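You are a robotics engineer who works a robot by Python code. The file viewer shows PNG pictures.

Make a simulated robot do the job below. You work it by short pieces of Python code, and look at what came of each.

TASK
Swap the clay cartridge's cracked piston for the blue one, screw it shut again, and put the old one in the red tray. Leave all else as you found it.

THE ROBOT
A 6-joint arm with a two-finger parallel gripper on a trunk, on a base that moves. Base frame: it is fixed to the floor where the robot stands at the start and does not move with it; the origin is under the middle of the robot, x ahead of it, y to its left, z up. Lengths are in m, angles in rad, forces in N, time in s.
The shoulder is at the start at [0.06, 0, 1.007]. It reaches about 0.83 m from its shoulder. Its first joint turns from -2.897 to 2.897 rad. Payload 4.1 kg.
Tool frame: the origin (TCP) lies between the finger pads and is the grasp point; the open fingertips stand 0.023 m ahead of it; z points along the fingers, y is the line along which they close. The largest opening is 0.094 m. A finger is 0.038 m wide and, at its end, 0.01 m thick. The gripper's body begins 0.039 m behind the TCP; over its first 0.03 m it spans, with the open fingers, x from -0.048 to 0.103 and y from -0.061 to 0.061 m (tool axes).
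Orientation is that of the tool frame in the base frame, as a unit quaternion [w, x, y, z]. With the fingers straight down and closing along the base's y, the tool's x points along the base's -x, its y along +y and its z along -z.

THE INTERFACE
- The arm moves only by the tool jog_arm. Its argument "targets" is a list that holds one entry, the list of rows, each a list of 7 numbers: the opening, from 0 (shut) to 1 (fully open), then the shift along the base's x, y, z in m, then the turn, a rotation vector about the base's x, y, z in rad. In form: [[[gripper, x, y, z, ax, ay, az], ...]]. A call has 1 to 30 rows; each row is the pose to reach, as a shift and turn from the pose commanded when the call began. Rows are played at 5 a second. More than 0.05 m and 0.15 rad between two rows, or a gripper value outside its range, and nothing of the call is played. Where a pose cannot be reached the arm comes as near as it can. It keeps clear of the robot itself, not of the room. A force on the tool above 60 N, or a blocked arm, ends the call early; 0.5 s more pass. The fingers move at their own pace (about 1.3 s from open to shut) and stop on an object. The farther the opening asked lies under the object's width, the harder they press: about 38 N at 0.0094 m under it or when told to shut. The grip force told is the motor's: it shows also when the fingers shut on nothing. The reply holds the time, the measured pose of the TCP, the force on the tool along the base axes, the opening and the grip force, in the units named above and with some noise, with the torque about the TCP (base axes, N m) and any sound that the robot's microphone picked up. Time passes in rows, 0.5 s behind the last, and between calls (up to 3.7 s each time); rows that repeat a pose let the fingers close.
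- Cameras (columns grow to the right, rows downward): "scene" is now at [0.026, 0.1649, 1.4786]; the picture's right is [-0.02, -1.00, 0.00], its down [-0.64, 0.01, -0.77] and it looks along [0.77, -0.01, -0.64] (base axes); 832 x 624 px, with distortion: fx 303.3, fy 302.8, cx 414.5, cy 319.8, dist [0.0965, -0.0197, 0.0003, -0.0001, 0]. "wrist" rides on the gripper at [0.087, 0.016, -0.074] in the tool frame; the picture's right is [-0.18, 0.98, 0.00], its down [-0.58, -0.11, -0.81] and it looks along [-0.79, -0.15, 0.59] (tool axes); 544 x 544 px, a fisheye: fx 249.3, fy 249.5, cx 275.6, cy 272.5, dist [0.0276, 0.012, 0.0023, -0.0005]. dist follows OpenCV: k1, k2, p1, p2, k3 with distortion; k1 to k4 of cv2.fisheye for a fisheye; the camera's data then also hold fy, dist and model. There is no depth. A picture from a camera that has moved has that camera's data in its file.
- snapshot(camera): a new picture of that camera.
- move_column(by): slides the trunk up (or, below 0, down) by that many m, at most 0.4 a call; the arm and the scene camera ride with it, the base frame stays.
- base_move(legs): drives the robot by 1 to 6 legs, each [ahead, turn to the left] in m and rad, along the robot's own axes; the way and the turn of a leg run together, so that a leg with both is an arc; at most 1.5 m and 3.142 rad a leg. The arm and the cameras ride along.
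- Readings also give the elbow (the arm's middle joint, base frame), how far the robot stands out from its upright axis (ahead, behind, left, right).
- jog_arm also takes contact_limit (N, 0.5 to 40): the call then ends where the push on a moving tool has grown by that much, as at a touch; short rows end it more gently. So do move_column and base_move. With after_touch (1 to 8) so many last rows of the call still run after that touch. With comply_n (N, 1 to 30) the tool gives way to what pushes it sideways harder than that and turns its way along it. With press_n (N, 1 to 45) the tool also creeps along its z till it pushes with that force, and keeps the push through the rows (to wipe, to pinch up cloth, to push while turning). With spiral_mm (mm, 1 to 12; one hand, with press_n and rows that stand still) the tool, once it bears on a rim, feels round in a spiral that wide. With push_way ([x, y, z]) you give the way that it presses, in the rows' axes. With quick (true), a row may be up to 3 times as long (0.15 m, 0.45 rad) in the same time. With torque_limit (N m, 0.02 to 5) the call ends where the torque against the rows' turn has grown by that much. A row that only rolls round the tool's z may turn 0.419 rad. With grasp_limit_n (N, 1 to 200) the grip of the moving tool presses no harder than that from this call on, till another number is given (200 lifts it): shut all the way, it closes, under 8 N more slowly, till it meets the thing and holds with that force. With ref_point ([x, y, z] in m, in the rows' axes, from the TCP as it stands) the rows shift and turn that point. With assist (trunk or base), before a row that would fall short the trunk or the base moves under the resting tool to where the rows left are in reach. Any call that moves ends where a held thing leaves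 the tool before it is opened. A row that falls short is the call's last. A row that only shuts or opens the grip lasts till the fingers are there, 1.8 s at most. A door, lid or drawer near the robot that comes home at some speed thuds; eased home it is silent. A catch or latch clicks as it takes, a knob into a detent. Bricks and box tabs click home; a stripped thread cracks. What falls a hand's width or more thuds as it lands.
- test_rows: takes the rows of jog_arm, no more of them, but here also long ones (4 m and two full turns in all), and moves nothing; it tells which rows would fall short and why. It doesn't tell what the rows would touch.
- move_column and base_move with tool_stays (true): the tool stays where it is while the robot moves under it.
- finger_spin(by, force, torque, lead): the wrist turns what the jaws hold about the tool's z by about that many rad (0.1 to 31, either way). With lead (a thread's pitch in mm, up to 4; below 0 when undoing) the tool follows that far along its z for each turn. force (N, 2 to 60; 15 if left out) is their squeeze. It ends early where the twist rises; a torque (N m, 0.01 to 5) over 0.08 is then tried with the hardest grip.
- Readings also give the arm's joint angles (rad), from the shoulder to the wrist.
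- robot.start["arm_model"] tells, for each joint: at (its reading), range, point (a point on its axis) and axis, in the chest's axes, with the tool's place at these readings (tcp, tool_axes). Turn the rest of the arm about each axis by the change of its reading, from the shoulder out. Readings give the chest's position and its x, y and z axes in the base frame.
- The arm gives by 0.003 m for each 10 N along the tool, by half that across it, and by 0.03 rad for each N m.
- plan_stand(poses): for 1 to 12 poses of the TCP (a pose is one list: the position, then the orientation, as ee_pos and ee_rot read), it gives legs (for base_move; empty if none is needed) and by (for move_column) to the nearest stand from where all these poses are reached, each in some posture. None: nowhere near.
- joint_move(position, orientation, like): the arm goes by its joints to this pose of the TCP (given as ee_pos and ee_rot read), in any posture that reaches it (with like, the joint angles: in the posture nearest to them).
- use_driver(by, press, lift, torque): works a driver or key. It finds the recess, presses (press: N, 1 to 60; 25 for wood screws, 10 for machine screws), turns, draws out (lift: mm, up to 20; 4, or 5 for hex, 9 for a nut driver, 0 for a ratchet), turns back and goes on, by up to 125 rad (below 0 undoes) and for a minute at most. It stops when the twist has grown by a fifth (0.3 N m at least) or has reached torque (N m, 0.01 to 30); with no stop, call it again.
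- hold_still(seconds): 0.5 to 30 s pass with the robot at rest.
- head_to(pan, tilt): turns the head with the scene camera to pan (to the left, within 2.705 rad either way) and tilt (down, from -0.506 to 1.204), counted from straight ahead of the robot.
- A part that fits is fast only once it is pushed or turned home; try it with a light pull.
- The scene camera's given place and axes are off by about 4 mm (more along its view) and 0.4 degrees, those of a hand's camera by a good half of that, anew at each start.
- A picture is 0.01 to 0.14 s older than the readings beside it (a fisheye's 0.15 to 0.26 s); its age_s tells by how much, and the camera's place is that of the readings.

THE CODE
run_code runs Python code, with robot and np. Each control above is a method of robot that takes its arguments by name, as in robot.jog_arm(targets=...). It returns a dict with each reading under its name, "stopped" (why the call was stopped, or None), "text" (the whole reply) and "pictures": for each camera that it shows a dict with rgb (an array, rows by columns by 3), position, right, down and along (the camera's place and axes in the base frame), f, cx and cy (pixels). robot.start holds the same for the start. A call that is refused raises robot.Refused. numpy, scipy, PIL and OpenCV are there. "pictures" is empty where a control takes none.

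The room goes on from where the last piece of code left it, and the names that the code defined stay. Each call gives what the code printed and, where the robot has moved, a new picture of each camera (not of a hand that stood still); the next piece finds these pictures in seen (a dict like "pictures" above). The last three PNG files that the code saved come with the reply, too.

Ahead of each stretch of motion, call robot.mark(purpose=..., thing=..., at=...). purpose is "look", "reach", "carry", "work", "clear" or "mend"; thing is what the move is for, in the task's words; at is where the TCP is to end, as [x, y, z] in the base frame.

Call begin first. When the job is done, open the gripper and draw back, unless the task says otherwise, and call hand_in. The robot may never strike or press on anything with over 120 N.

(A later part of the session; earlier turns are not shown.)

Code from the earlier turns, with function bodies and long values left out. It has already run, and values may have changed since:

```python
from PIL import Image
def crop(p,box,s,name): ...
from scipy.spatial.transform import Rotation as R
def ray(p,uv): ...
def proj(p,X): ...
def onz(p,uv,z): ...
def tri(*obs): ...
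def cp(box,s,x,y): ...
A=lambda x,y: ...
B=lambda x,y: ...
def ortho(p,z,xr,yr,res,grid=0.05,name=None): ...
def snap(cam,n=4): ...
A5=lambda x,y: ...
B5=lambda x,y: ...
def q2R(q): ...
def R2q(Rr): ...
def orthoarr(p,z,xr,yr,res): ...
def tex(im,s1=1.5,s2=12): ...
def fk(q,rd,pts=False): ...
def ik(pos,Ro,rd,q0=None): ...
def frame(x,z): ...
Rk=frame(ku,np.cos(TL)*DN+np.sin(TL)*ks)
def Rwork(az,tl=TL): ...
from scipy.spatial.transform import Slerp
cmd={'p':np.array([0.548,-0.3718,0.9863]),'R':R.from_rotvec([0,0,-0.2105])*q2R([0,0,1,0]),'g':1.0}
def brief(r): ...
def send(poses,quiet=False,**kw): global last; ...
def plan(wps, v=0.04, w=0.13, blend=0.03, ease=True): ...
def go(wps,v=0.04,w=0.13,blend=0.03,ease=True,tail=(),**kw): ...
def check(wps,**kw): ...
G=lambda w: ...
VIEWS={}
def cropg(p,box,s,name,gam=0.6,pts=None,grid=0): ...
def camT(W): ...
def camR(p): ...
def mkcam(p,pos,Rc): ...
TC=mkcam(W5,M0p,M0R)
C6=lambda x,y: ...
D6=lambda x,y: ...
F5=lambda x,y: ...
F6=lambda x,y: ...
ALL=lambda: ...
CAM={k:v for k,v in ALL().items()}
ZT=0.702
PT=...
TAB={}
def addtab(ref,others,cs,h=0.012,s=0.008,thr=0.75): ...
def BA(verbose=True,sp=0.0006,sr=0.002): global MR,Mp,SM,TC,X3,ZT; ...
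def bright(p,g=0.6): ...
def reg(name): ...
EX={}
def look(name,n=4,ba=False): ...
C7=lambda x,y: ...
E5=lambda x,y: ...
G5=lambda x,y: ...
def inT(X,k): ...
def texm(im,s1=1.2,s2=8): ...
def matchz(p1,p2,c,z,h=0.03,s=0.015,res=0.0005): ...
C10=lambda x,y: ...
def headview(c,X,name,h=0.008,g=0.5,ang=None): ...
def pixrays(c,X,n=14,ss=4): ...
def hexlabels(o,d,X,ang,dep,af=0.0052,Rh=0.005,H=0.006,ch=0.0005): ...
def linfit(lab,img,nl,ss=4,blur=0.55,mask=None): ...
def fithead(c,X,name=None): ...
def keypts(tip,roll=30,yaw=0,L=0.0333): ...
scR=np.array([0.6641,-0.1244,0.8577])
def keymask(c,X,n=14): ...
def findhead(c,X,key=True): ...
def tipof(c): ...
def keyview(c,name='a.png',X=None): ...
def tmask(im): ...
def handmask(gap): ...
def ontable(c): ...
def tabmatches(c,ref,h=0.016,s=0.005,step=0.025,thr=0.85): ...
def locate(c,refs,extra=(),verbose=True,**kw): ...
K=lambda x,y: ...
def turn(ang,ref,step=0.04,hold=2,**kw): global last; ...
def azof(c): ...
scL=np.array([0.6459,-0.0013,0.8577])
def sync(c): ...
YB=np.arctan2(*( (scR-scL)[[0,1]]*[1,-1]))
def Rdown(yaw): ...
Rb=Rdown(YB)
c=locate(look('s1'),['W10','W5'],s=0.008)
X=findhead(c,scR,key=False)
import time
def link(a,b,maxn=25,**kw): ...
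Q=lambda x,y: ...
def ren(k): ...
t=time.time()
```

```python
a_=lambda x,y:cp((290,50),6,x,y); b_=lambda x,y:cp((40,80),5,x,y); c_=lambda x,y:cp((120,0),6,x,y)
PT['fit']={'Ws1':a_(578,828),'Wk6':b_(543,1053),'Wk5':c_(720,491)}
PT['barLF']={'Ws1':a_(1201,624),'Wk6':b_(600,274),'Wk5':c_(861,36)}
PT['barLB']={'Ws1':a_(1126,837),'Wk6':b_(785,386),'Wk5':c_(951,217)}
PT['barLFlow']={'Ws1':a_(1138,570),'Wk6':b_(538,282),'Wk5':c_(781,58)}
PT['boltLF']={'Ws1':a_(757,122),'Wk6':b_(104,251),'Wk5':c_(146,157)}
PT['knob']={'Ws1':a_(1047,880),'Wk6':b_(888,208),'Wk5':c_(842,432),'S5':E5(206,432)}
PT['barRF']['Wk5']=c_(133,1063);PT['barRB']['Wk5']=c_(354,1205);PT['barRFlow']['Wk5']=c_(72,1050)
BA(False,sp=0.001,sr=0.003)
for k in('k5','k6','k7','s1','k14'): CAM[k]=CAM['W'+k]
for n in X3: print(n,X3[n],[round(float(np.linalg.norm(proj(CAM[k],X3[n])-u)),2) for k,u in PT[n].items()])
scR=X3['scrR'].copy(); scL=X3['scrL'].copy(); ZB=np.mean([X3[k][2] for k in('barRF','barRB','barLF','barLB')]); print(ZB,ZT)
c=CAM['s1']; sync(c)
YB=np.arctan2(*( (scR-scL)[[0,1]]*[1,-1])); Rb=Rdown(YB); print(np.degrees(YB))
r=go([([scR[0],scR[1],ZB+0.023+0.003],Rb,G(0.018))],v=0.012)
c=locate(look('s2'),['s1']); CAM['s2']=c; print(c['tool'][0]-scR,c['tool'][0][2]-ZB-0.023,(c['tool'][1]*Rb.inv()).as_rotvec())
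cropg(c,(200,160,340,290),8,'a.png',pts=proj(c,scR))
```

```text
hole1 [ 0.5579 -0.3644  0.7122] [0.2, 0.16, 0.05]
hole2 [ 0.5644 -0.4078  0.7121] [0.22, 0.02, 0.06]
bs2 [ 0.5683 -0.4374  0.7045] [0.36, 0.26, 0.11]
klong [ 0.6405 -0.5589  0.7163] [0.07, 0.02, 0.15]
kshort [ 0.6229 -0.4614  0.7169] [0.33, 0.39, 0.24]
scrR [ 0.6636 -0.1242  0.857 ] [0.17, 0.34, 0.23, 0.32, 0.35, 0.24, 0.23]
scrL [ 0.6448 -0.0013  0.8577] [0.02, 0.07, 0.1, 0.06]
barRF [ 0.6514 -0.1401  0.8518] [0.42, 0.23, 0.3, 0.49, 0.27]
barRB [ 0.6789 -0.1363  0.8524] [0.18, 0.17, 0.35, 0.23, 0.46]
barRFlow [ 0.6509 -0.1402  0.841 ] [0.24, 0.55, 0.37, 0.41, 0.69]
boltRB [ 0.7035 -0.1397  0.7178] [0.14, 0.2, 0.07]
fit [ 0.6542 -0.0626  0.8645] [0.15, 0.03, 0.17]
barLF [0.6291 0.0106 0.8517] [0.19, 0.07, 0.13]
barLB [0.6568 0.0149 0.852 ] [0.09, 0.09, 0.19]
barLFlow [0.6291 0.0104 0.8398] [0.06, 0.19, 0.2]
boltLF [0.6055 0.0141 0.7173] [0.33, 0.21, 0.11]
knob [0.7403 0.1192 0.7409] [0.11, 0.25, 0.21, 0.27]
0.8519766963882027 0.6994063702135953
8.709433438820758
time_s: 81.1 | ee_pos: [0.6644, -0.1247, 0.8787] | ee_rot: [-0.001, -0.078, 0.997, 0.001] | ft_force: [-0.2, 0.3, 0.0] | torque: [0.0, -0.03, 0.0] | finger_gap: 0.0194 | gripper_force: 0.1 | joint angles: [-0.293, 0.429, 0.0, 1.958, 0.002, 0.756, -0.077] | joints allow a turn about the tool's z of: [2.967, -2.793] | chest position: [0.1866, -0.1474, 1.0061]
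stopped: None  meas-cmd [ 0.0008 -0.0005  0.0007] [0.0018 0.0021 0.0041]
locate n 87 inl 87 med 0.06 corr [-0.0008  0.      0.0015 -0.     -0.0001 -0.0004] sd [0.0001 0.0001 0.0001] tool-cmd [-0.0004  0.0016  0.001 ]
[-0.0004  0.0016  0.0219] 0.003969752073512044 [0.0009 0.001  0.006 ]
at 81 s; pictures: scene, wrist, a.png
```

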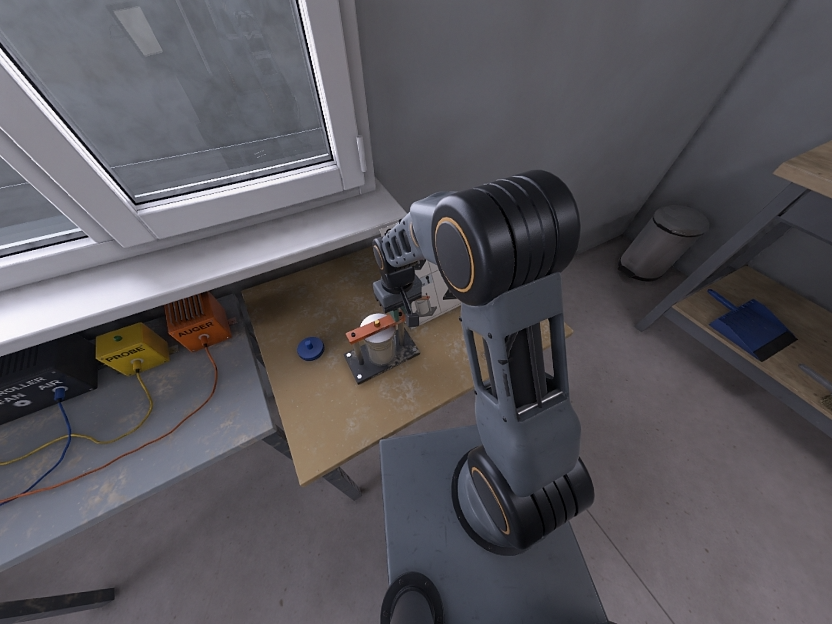

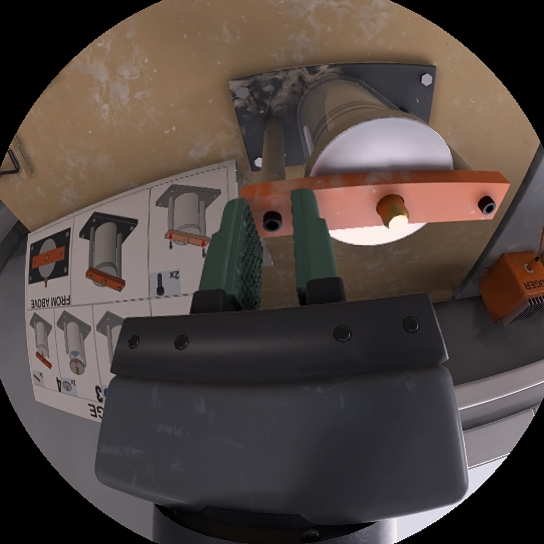

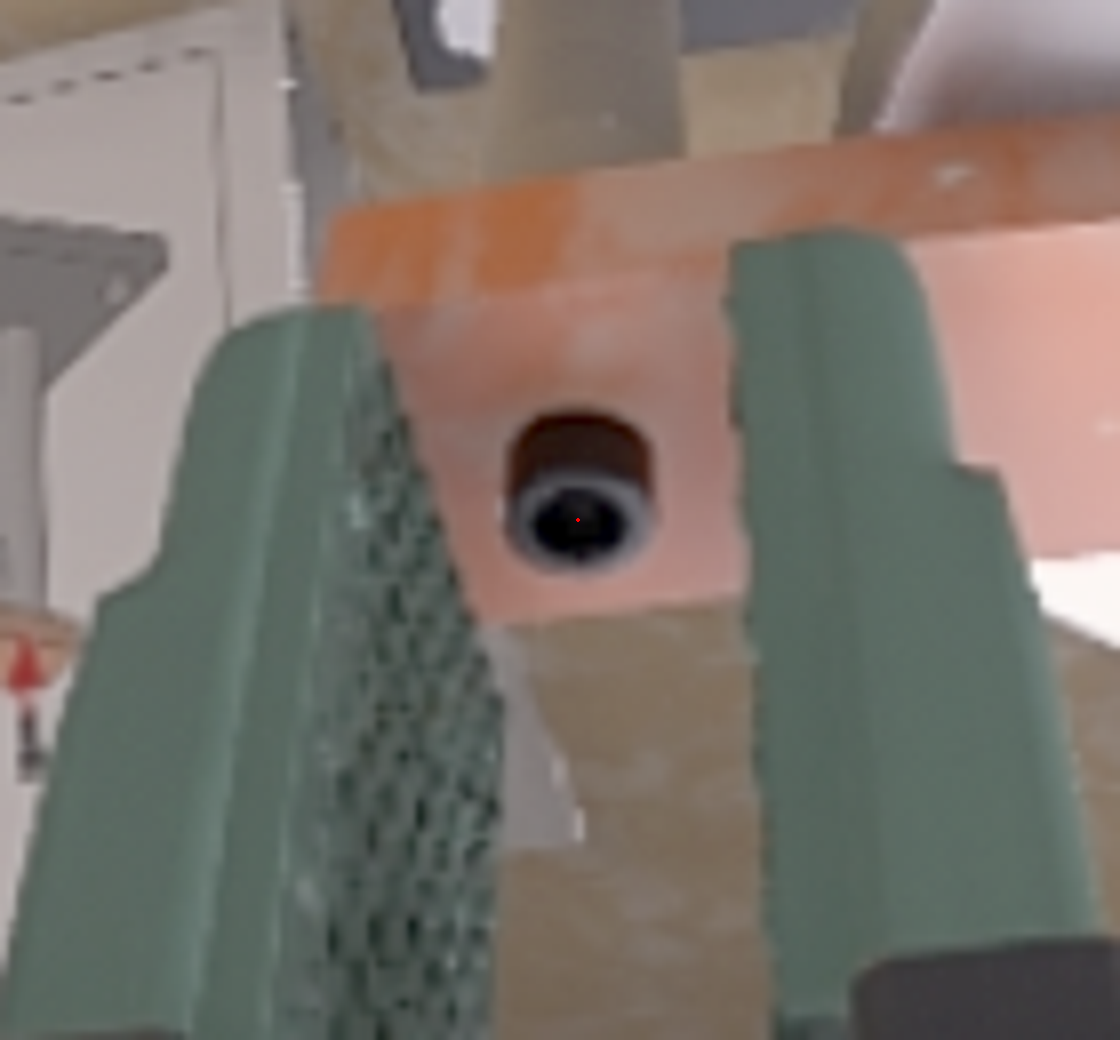

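```python
r=send([(cmd['p']+[0.0004,-0.0013,-0.0028],Rb,G(0.018))])
c=locate(look('s3'),['s1']); CAM['s3']=c; print(c['tool'][0]-scR,c['tool'][0][2]-ZB-0.023)
robot.mark(purpose="work",thing="right screw (undo)",at=[float(scR[0]),float(scR[1]),0.885])
r=robot.finger_spin(by=-31,force=20,lead=-1.0); last=r; print(r['text'],r['stopped'])
```

```text
time_s: 81.7 | ee_pos: [0.665, -0.126, 0.8758] | ee_rot: [-0.001, -0.078, 0.997, 0.001] | ft_force: [0.6, 0.2, 0.6] | torque: [-0.01, -0.01, 0.02] | finger_gap: 0.0194 | gripper_force: 0.1 | joint angles: [-0.29, 0.436, 0.0, 1.957, 0.002, 0.75, -0.08] | joints allow a turn about the tool's z of: [2.967, -2.793] | chest position: [0.1866, -0.1475, 1.0061]
stopped: None  meas-cmd [ 0.001  -0.0005  0.0006] [0.0018 0.0021 0.0041]
locate n 77 inl 77 med 0.06 corr [-0.0009  0.0031  0.0013  0.0003 -0.0009  0.0001] sd [0.0001 0.0001 0.0001] tool-cmd [-0.0002  0.0026  0.0016]
[0.0002 0.0013 0.0197] 0.0017632543963065558
time_s: 140.1
ee_pos: [0.6635, -0.1252, 0.8807]
ee_rot: [0.004, 0.968, -0.252, -0.004]
ft_force: [-0.5, 0.2, 0.4]
mean force: [-0.19, -0.59, -2.62]
torque: [-0.01, 0.01, -0.03]
finger_gap: 0.0166
gripper_force: 0.0
joint angles: [-0.293, 0.428, 0.0, 1.95, -0.007, 0.777, -2.545]
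elbow: [0.4084, -0.145, 1.277]
trunk travel left (down, up): [-0.437, 0.153]
robot x, y, heading: [0.183, -0.145, -0.213]
stands out: [0.57, 0.26, 0.276, 0.268]
chest position: [0.1865, -0.1474, 1.0062]
chest axes: [[0.9779, -0.2089, 0.0], [0.2089, 0.9779, -0.0001], [0.0001, 0.0001, 1.0]]
head pan, tilt: [-0.152, 0.948]
fingers rolled: -27.576
strokes: 10 None
at 140 s; pictures: scene, wrist
```

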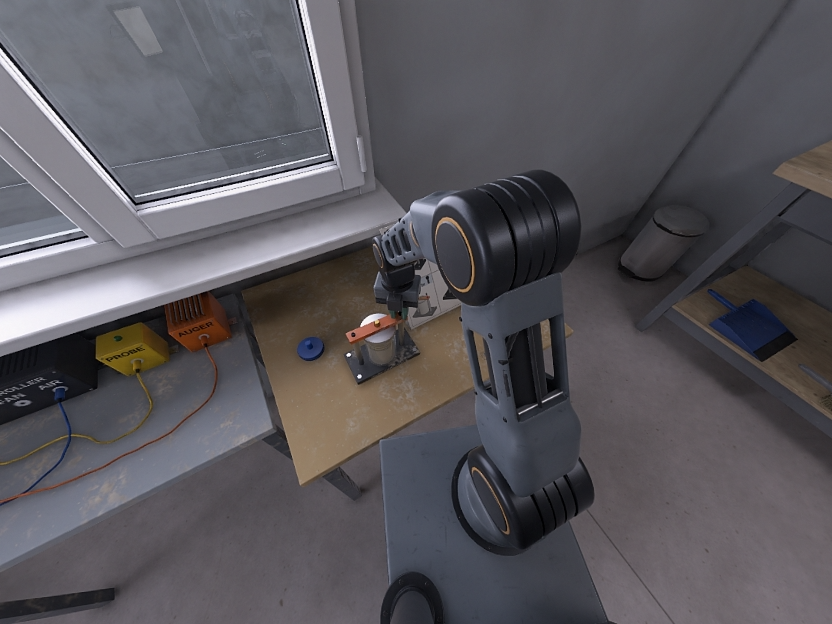

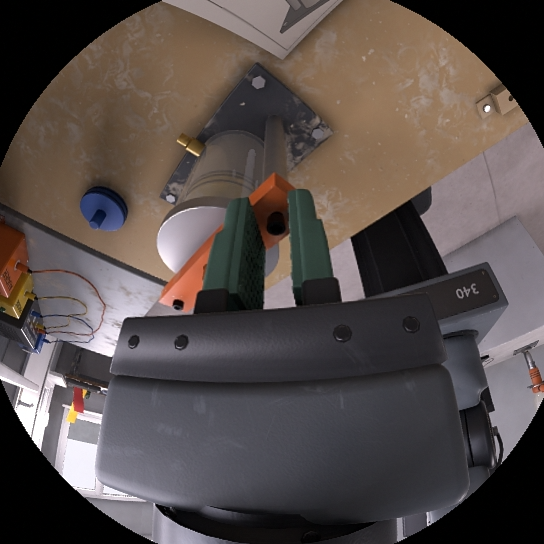

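```python
def resync():
    cmd.update(p=np.array(last['ee_pos']),R=q2R(last['ee_rot']),g=G(last['finger_gap']))
resync()
c=locate(look('s4'),['s1','k6','W5'],s=0.008); CAM['s4']=c; print(c['tool'][0]-scR)
cropg(c,(220,170,330,270),9,'a.png',pts=proj(c,[scR,scR+[0,0,0.0044]]))
cropg(c,(0,300,160,480),6,'b.png',gam=1);Image.open('b.png').rotate(180).save('b.png')
```

```text
locate n 100 inl 98 med 0.09 corr [ 0.0003  0.0007 -0.0002  0.0025 -0.0002  0.0006] sd [0.0001 0.0001 0.0001] tool-cmd [0.0006 0.001  0.    ]
[ 0.0005 -0.      0.0237]
at 140 s; pictures: a.png, b.png
```

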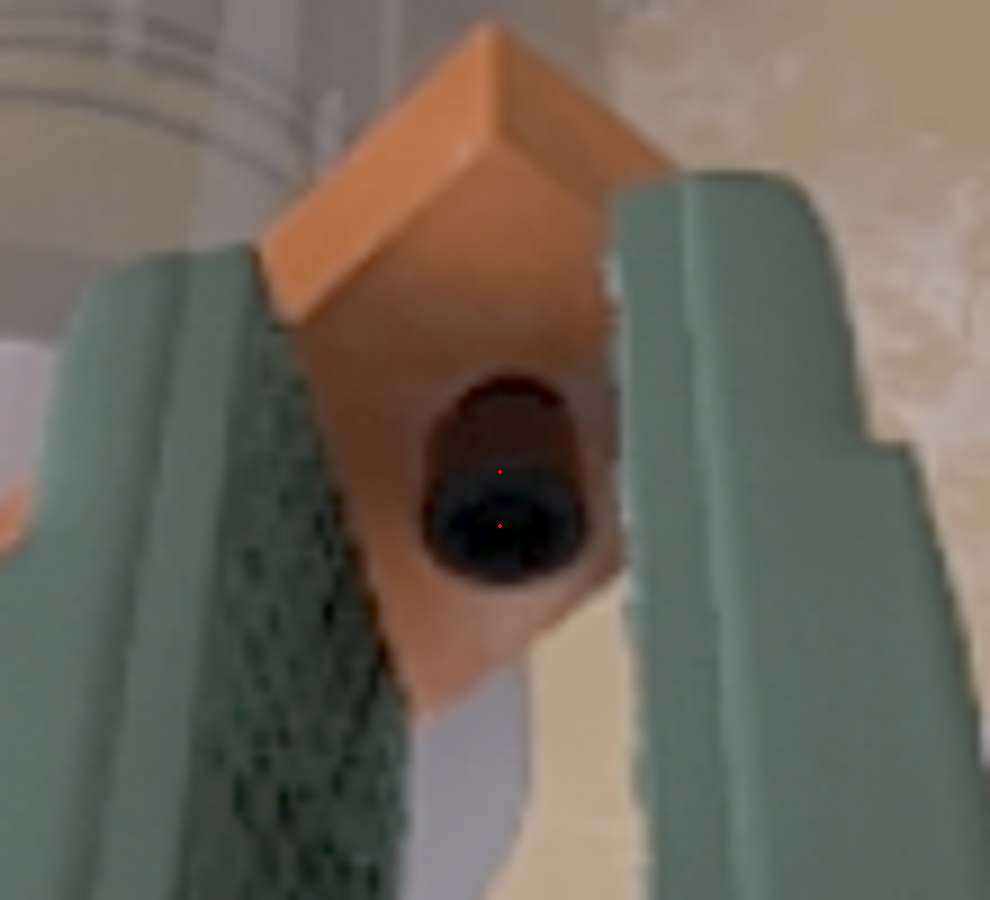

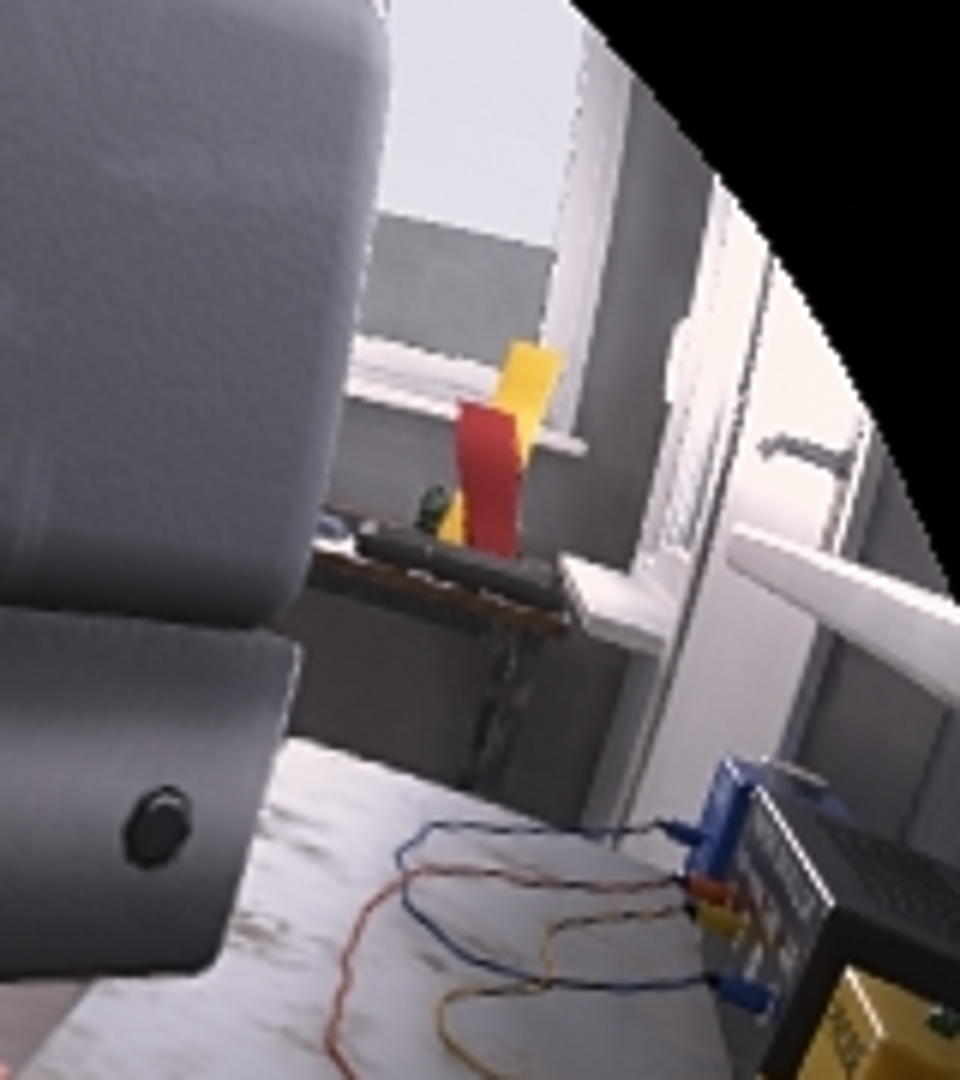

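```python
r=robot.finger_spin(by=-31,force=20,lead=-1.0); last=r; brief(r); print(r['stopped']); resync()
```

```text
time_s: 157.3 | ee_pos: [0.6656, -0.1255, 0.8865] | ee_rot: [0.005, 0.968, -0.249, -0.007] | ft_force: [0.5, -0.4, -0.5] | torque: [0.01, 0.0, 0.03] | finger_gap: 0.0086 | gripper_force: 26.6 | joint angles: [-0.293, 0.421, 0.0, 1.937, -0.009, 0.798, -2.548] | chest position: [0.1865, -0.1474, 1.0061] | fingers rolled: -6.283 | strokes: 3 | stopped: it has come off its thread and is still held
it has come off its thread and is still held
at 157 s; pictures: scene, wrist
```

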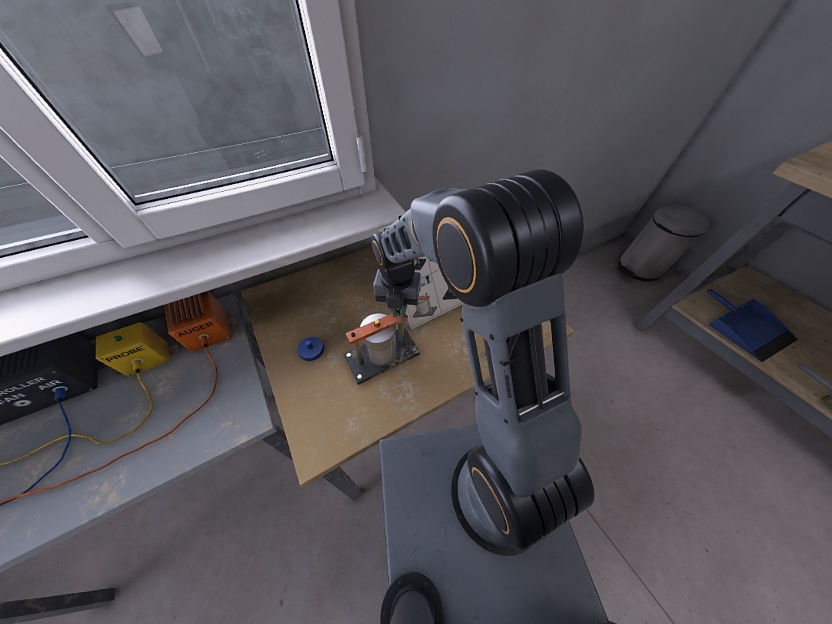

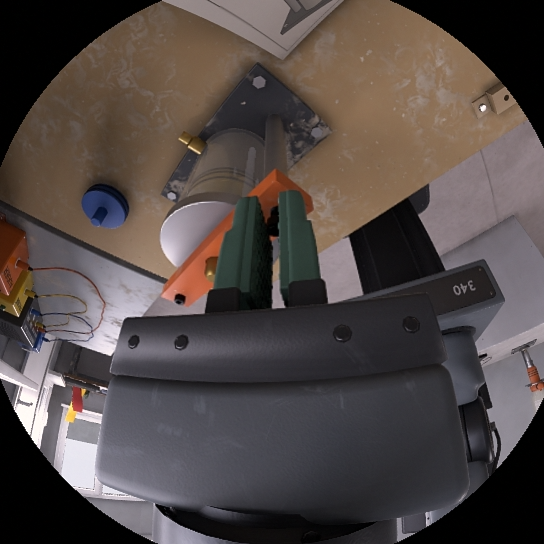

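```python
c=locate(look('s5'),['s4']); CAM['s5']=c; print(c['tool'][0]-scR); sync(c); cmd['g']=0
h1=X3['hole1'].copy(); h2=X3['hole2'].copy()
robot.mark(purpose="carry",thing="right screw to the holding block",at=[float(h2[0]),float(h2[1]),0.745])
R0=cmd['R']; sl=Slerp([0,1],R.concatenate([R0,Rb]))
r=go([(cmd['p']+[0,0,0.022],None,0)],v=0.008,grasp_limit_n=27)
c=look('s6'); cropg(c,(220,150,330,270),9,'b.png')
r=go([([0.63,-0.21,0.91],sl([0.35])[0],0),(h2+[0,0,0.10],sl([0.95])[0],0),(h2+[0,0,0.023+0.018+0.012],Rb,0)],w=0.148,blend=0.05)
c=locate(look('h1'),['W5','W6'],h=0.012,step=0.02,s=0.008); CAM['h1']=c; print(c['tool'][0]-h2)
cropg(c,(220,150,370,270),9,'a.png',pts=proj(c,[h1,h2]))
```

```text
locate n 101 inl 99 med 0.04 corr [ 0.0009  0.0007  0.0003 -0.0004  0.0007 -0.0001] sd [0.0001 0.0001 0.    ] tool-cmd [0.     0.001  0.0004]
[ 0.002  -0.0003  0.0298]
time_s: 158.5 | ee_pos: [0.6638, -0.1256, 0.9085] | ee_rot: [0.005, 0.968, -0.249, -0.007] | ft_force: [0.4, 0.1, -0.1] | torque: [0.04, -0.02, -0.01] | finger_gap: 0.0086 | gripper_force: 26.5 | joint angles: [-0.293, 0.372, 0.0, 1.93, -0.009, 0.855, -2.55] | joints allow a turn about the tool's z of: [5.411, -0.349] | chest position: [0.1864, -0.1474, 1.0061]
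stopped: None  meas-cmd [-0.0018 -0.0011 -0.0004] [0.0014 0.0022 0.0003]
time_s: 163.0 | ee_pos: [0.5628, -0.4089, 0.7645] | ee_rot: [-0.001, -0.076, 0.997, 0.001] | ft_force: [0.2, 0.7, 0.2] | torque: [0.01, 0.01, -0.02] | finger_gap: 0.0086 | gripper_force: 26.0 | joint angles: [0.459, 0.675, 0.0, 2.007, 0.003, 0.463, -0.824] | joints allow a turn about the tool's z of: [3.84, -2.094] | chest position: [0.1864, -0.1475, 1.0061]
stopped: None  meas-cmd [-0.0016 -0.0011 -0.0006] [0.0018 0.0021 0.0002]
locate n 72 inl 70 med 0.15 corr [ 0.0003 -0.0015  0.001  -0.0002  0.0009 -0.0014] sd [0.0001 0.0001 0.    ] tool-cmd [-0.0012 -0.0007 -0.0001]
[-0.0012 -0.0007  0.0529]
at 163 s; pictures: scene, wrist, b.png, a.png
```

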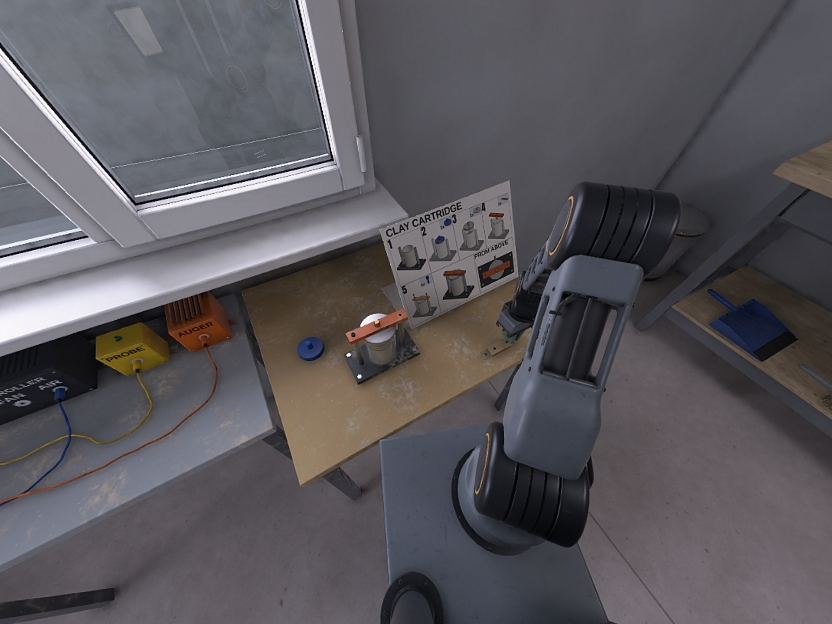

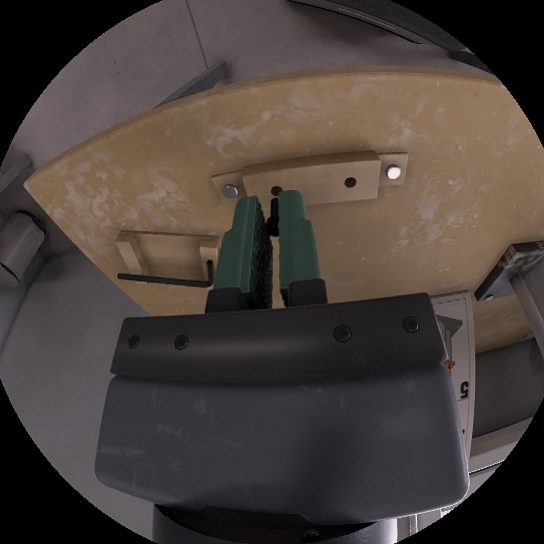

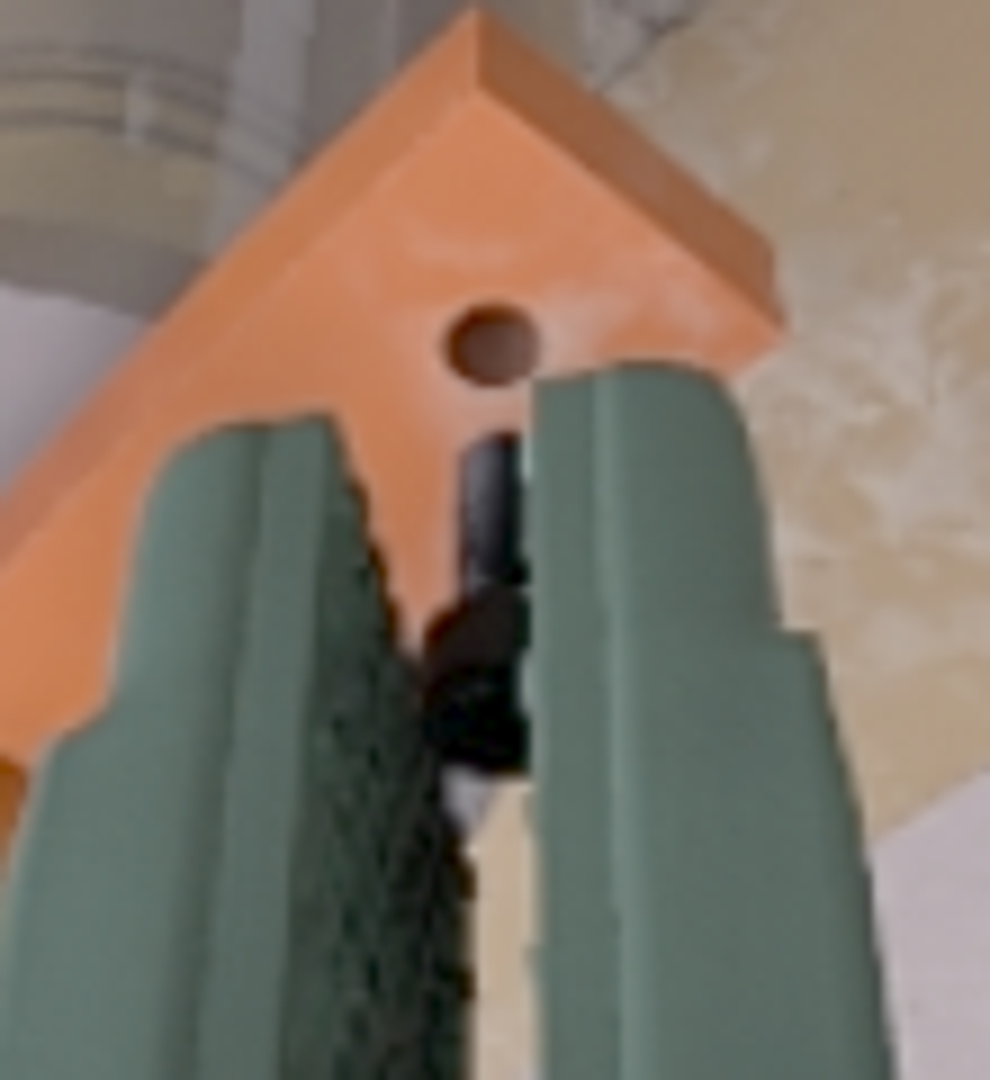

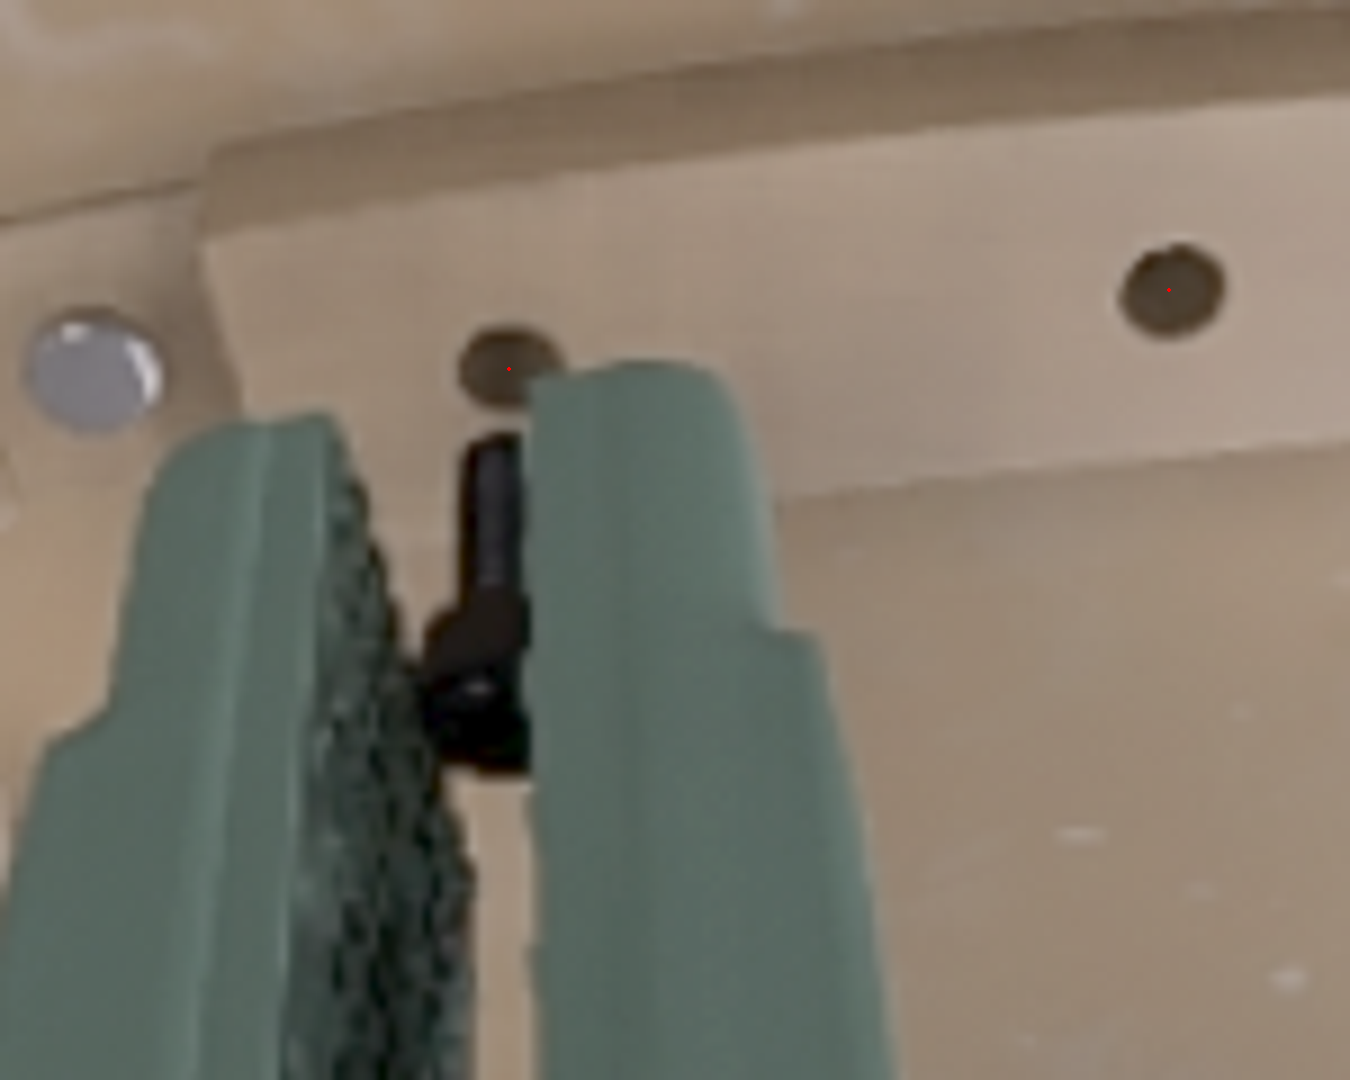

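```python
H_=lambda x,y:cp((220,150),9,x,y)
print(inT([scR[0],scR[1],0.846],'s5'),inT([scR[0],scR[1],0.852],'s5'),inT(scR+[0,0,0.0044],'s4'))
for z in(0.018,0.019,0.02,0.021): print('head far edge',onz(TC,H_(503,773),z)+[0.0048,0,0],'head near low',onz(TC,H_(497,588),z+0.006)-[0.005,0,0])
for z in(0.041,0.042,0.043,0.044,0.045): print('tip near edge',onz(TC,H_(510,430),z)-[0.0026,0,0],onz(TC,H_(459,480),z-0.001)[1])
print('hole d',np.linalg.norm(onz(c,H_(1119,293),h1[2])-onz(c,H_(1225,287),h1[2])), 'bar hole',np.linalg.norm(onz(CAM['s6'],H_(443,347),ZB)-onz(CAM['s6'],H_(541,342),ZB)))
```

```text
[-0.0016  0.0001  0.0409] [-0.0016  0.0002  0.0349] [-0.0004  0.      0.0193]
head far edge [ 0.0005 -0.0005  0.018 ] head near low [-0.0009  0.0006  0.024 ]
head far edge [-0.0005 -0.0007  0.019 ] head near low [-0.0017  0.0005  0.025 ]
head far edge [-0.0015 -0.0009  0.02  ] head near low [-0.0026  0.0003  0.026 ]
head far edge [-0.0025 -0.0011  0.021 ] head near low [-0.0034  0.0002  0.027 ]
tip near edge [-0.0003  0.001   0.041 ] -0.0026036711848614127
tip near edge [-0.001   0.0009  0.042 ] -0.002769821748969281
tip near edge [-0.0018  0.0008  0.043 ] -0.0029359723130771495
tip near edge [-0.0025  0.0007  0.044 ] -0.0031021228771850144
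tip near edge [-0.0032  0.0005  0.045 ] -0.003268273441292883
hole d 0.0071880558802887295 bar hole 0.006653646558570558
at 163 s; pictures: none, as the robot has not moved
```

```python
sT=np.array([-0.0014,0.0001,0.0425])
def pt(c,T): return c['tool'][0]+c['tool'][1].apply(T)
d=h2-pt(c,sT); print(d)
r=go([(cmd['p']+d+[0,0,0.002],Rb,0)],v=0.006)
c=locate(look('h2'),['h1'],h=0.012); d=h2-pt(c,sT); print(d)
r=go([(cmd['p']+[d[0],d[1],-0.0005],Rb,0),(cmd['p']+d-[0,0,0.0125],Rb,0)],v=0.002,ease=False,blend=0,contact_limit=3)
c=locate(look('h3'),['h1'],h=0.012); CAM['h3']=c; d=h2-pt(c,sT); print(d)
cropg(c,(220,150,370,270),9,'a.png',pts=proj(c,[h1,h2]))
```

```text
[-0.0001  0.0003 -0.0104]
time_s: 164.1 | ee_pos: [0.5637, -0.4092, 0.7568] | ee_rot: [-0.001, -0.076, 0.997, 0.002] | ft_force: [-0.5, 0.9, 0.0] | torque: [0.0, 0.0, 0.0] | finger_gap: 0.0086 | gripper_force: 26.2 | joint angles: [0.457, 0.696, 0.0, 2.004, 0.003, 0.445, -0.824] | joints allow a turn about the tool's z of: [3.84, -2.094] | chest position: [0.1865, -0.1475, 1.0061]
stopped: None  meas-cmd [-0.0007 -0.0016  0.0001] [0.0038 0.0023 0.0002]
locate n 49 inl 46 med 0.06 corr [ 0.0012  0.0001  0.001   0.0005 -0.0016  0.0001] sd [0.     0.0001 0.    ] tool-cmd [-0.0014 -0.0011  0.0005]
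[ 0.0003  0.0003 -0.0026]
time_s: 166.4 | ee_pos: [0.5642, -0.4098, 0.7427] | ee_rot: [-0.001, -0.076, 0.997, 0.002] | ft_force: [0.5, -0.2, 0.2] | torque: [-0.01, -0.01, -0.03] | finger_gap: 0.0086 | gripper_force: 26.1 | joint angles: [0.454, 0.737, 0.0, 1.99, 0.003, 0.421, -0.819] | joints allow a turn about the tool's z of: [3.84, -2.094] | chest position: [0.1865, -0.1475, 1.0061] | stopped in row 8: the force on the tool changed by as much as was asked; the commanded pose now lies on the row's line, as far along as the tool got
stopped: stopped in row 8: the force on the tool changed by as much as was asked; the commanded pose now lies on the row's line, as far along as the tool got  meas-cmd [0. 0. 0.] [0.0038 0.0023 0.0002]
locate n 45 inl 44 med 0.06 corr [-0.0005 -0.0012  0.0004 -0.0015 -0.0015 -0.0021] sd [0. 0. 0.] tool-cmd [0.0005 0.0018 0.0001]
[-0.0015 -0.0002  0.0118]
at 166 s; pictures: scene, wrist, a.png
```

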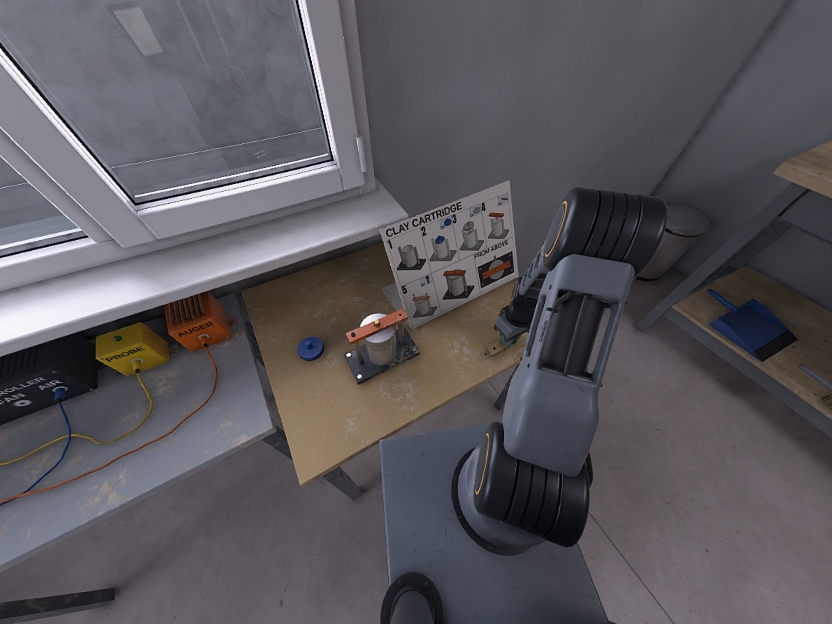

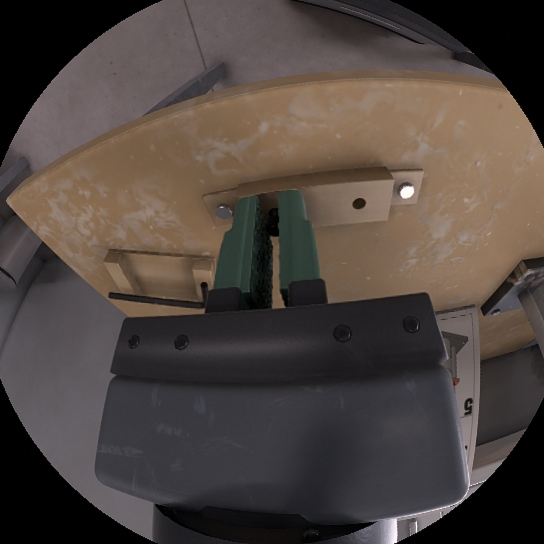

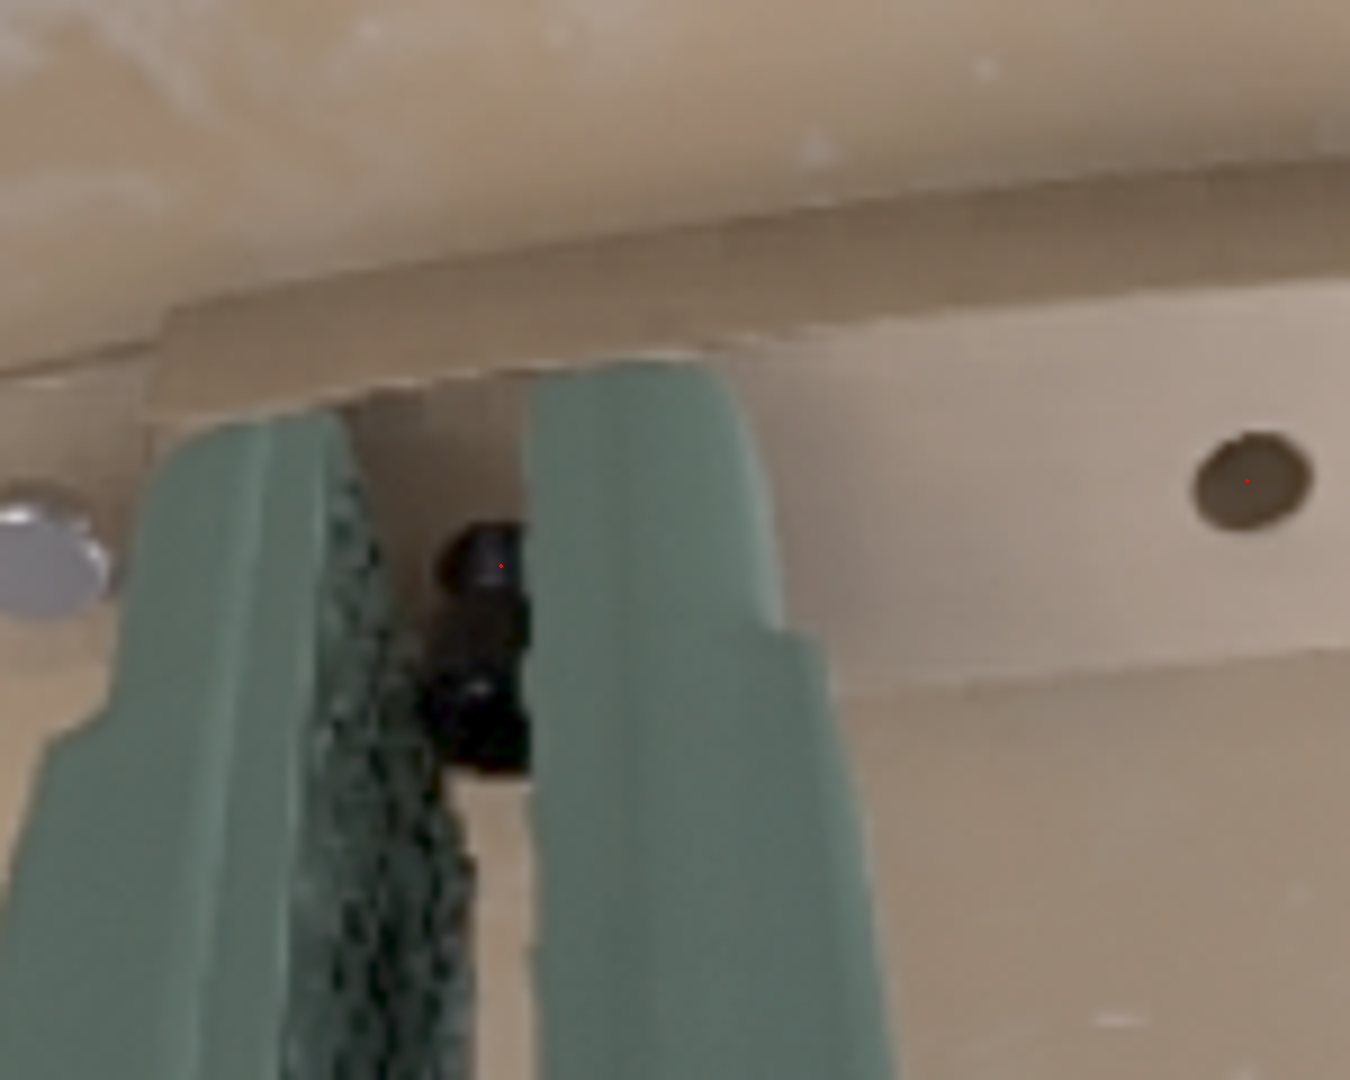

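```python
sync(c); SCR2=c['tool'][0].copy()
robot.mark(purpose="clear",thing="right screw",at=list(map(float,cmd['p']+[0,0,0.03])))
r=send([(cmd['p'],cmd['R'],G(0.019)),(cmd['p']+[0,0,0.008],cmd['R'],G(0.019)),(cmd['p']+[0,0,0.025],cmd['R'],G(0.019))],quiet=True)
c=look('h4'); cropg(c,(220,130,370,270),7,'b.png')
robot.mark(purpose="reach",thing="left screw",at=[float(scL[0]),float(scL[1]),0.876])
r=go([([0.585,-0.30,0.90],Rb,None),([scL[0],scL[1]-0.01,0.92],Rb,None),([scL[0],scL[1],ZB+0.023+0.011],Rb,None)],blend=0.05)
c=locate(look('l1'),['s1','k6'],s=0.008); CAM['l1']=c; print(c['tool'][0]-scL,c['tool'][0][2]-ZB-0.023,(c['tool'][1]*Rb.inv()).as_rotvec())
cropg(c,(200,160,340,290),8,'a.png',pts=proj(c,scL))
```

```text
time_s: 171.2 | ee_pos: [0.6438, -0.0006, 0.8851] | ee_rot: [-0.001, -0.076, 0.997, 0.0] | ft_force: [0.4, 0.0, 0.5] | torque: [-0.01, 0.0, -0.02] | finger_gap: 0.0193 | gripper_force: 0.1 | joint angles: [-0.592, 0.435, 0.0, 1.92, -0.002, 0.787, 0.23] | joints allow a turn about the tool's z of: [2.793, -3.142] | chest position: [0.1864, -0.1473, 1.0061]
stopped: None  meas-cmd [-0.001   0.0007 -0.0009] [-0.0002  0.002   0.0002]
locate n 83 inl 81 med 0.09 corr [-0.0004  0.0005  0.0003 -0.0018 -0.0003 -0.0014] sd [0.0001 0.0001 0.0001] tool-cmd [-0.0016  0.0025  0.0007]
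[-0.0016  0.0025  0.029 ] 0.011655011104637646 [-0.0033  0.0008 -0.0011]
at 171 s; pictures: scene, wrist, b.png, a.png
```

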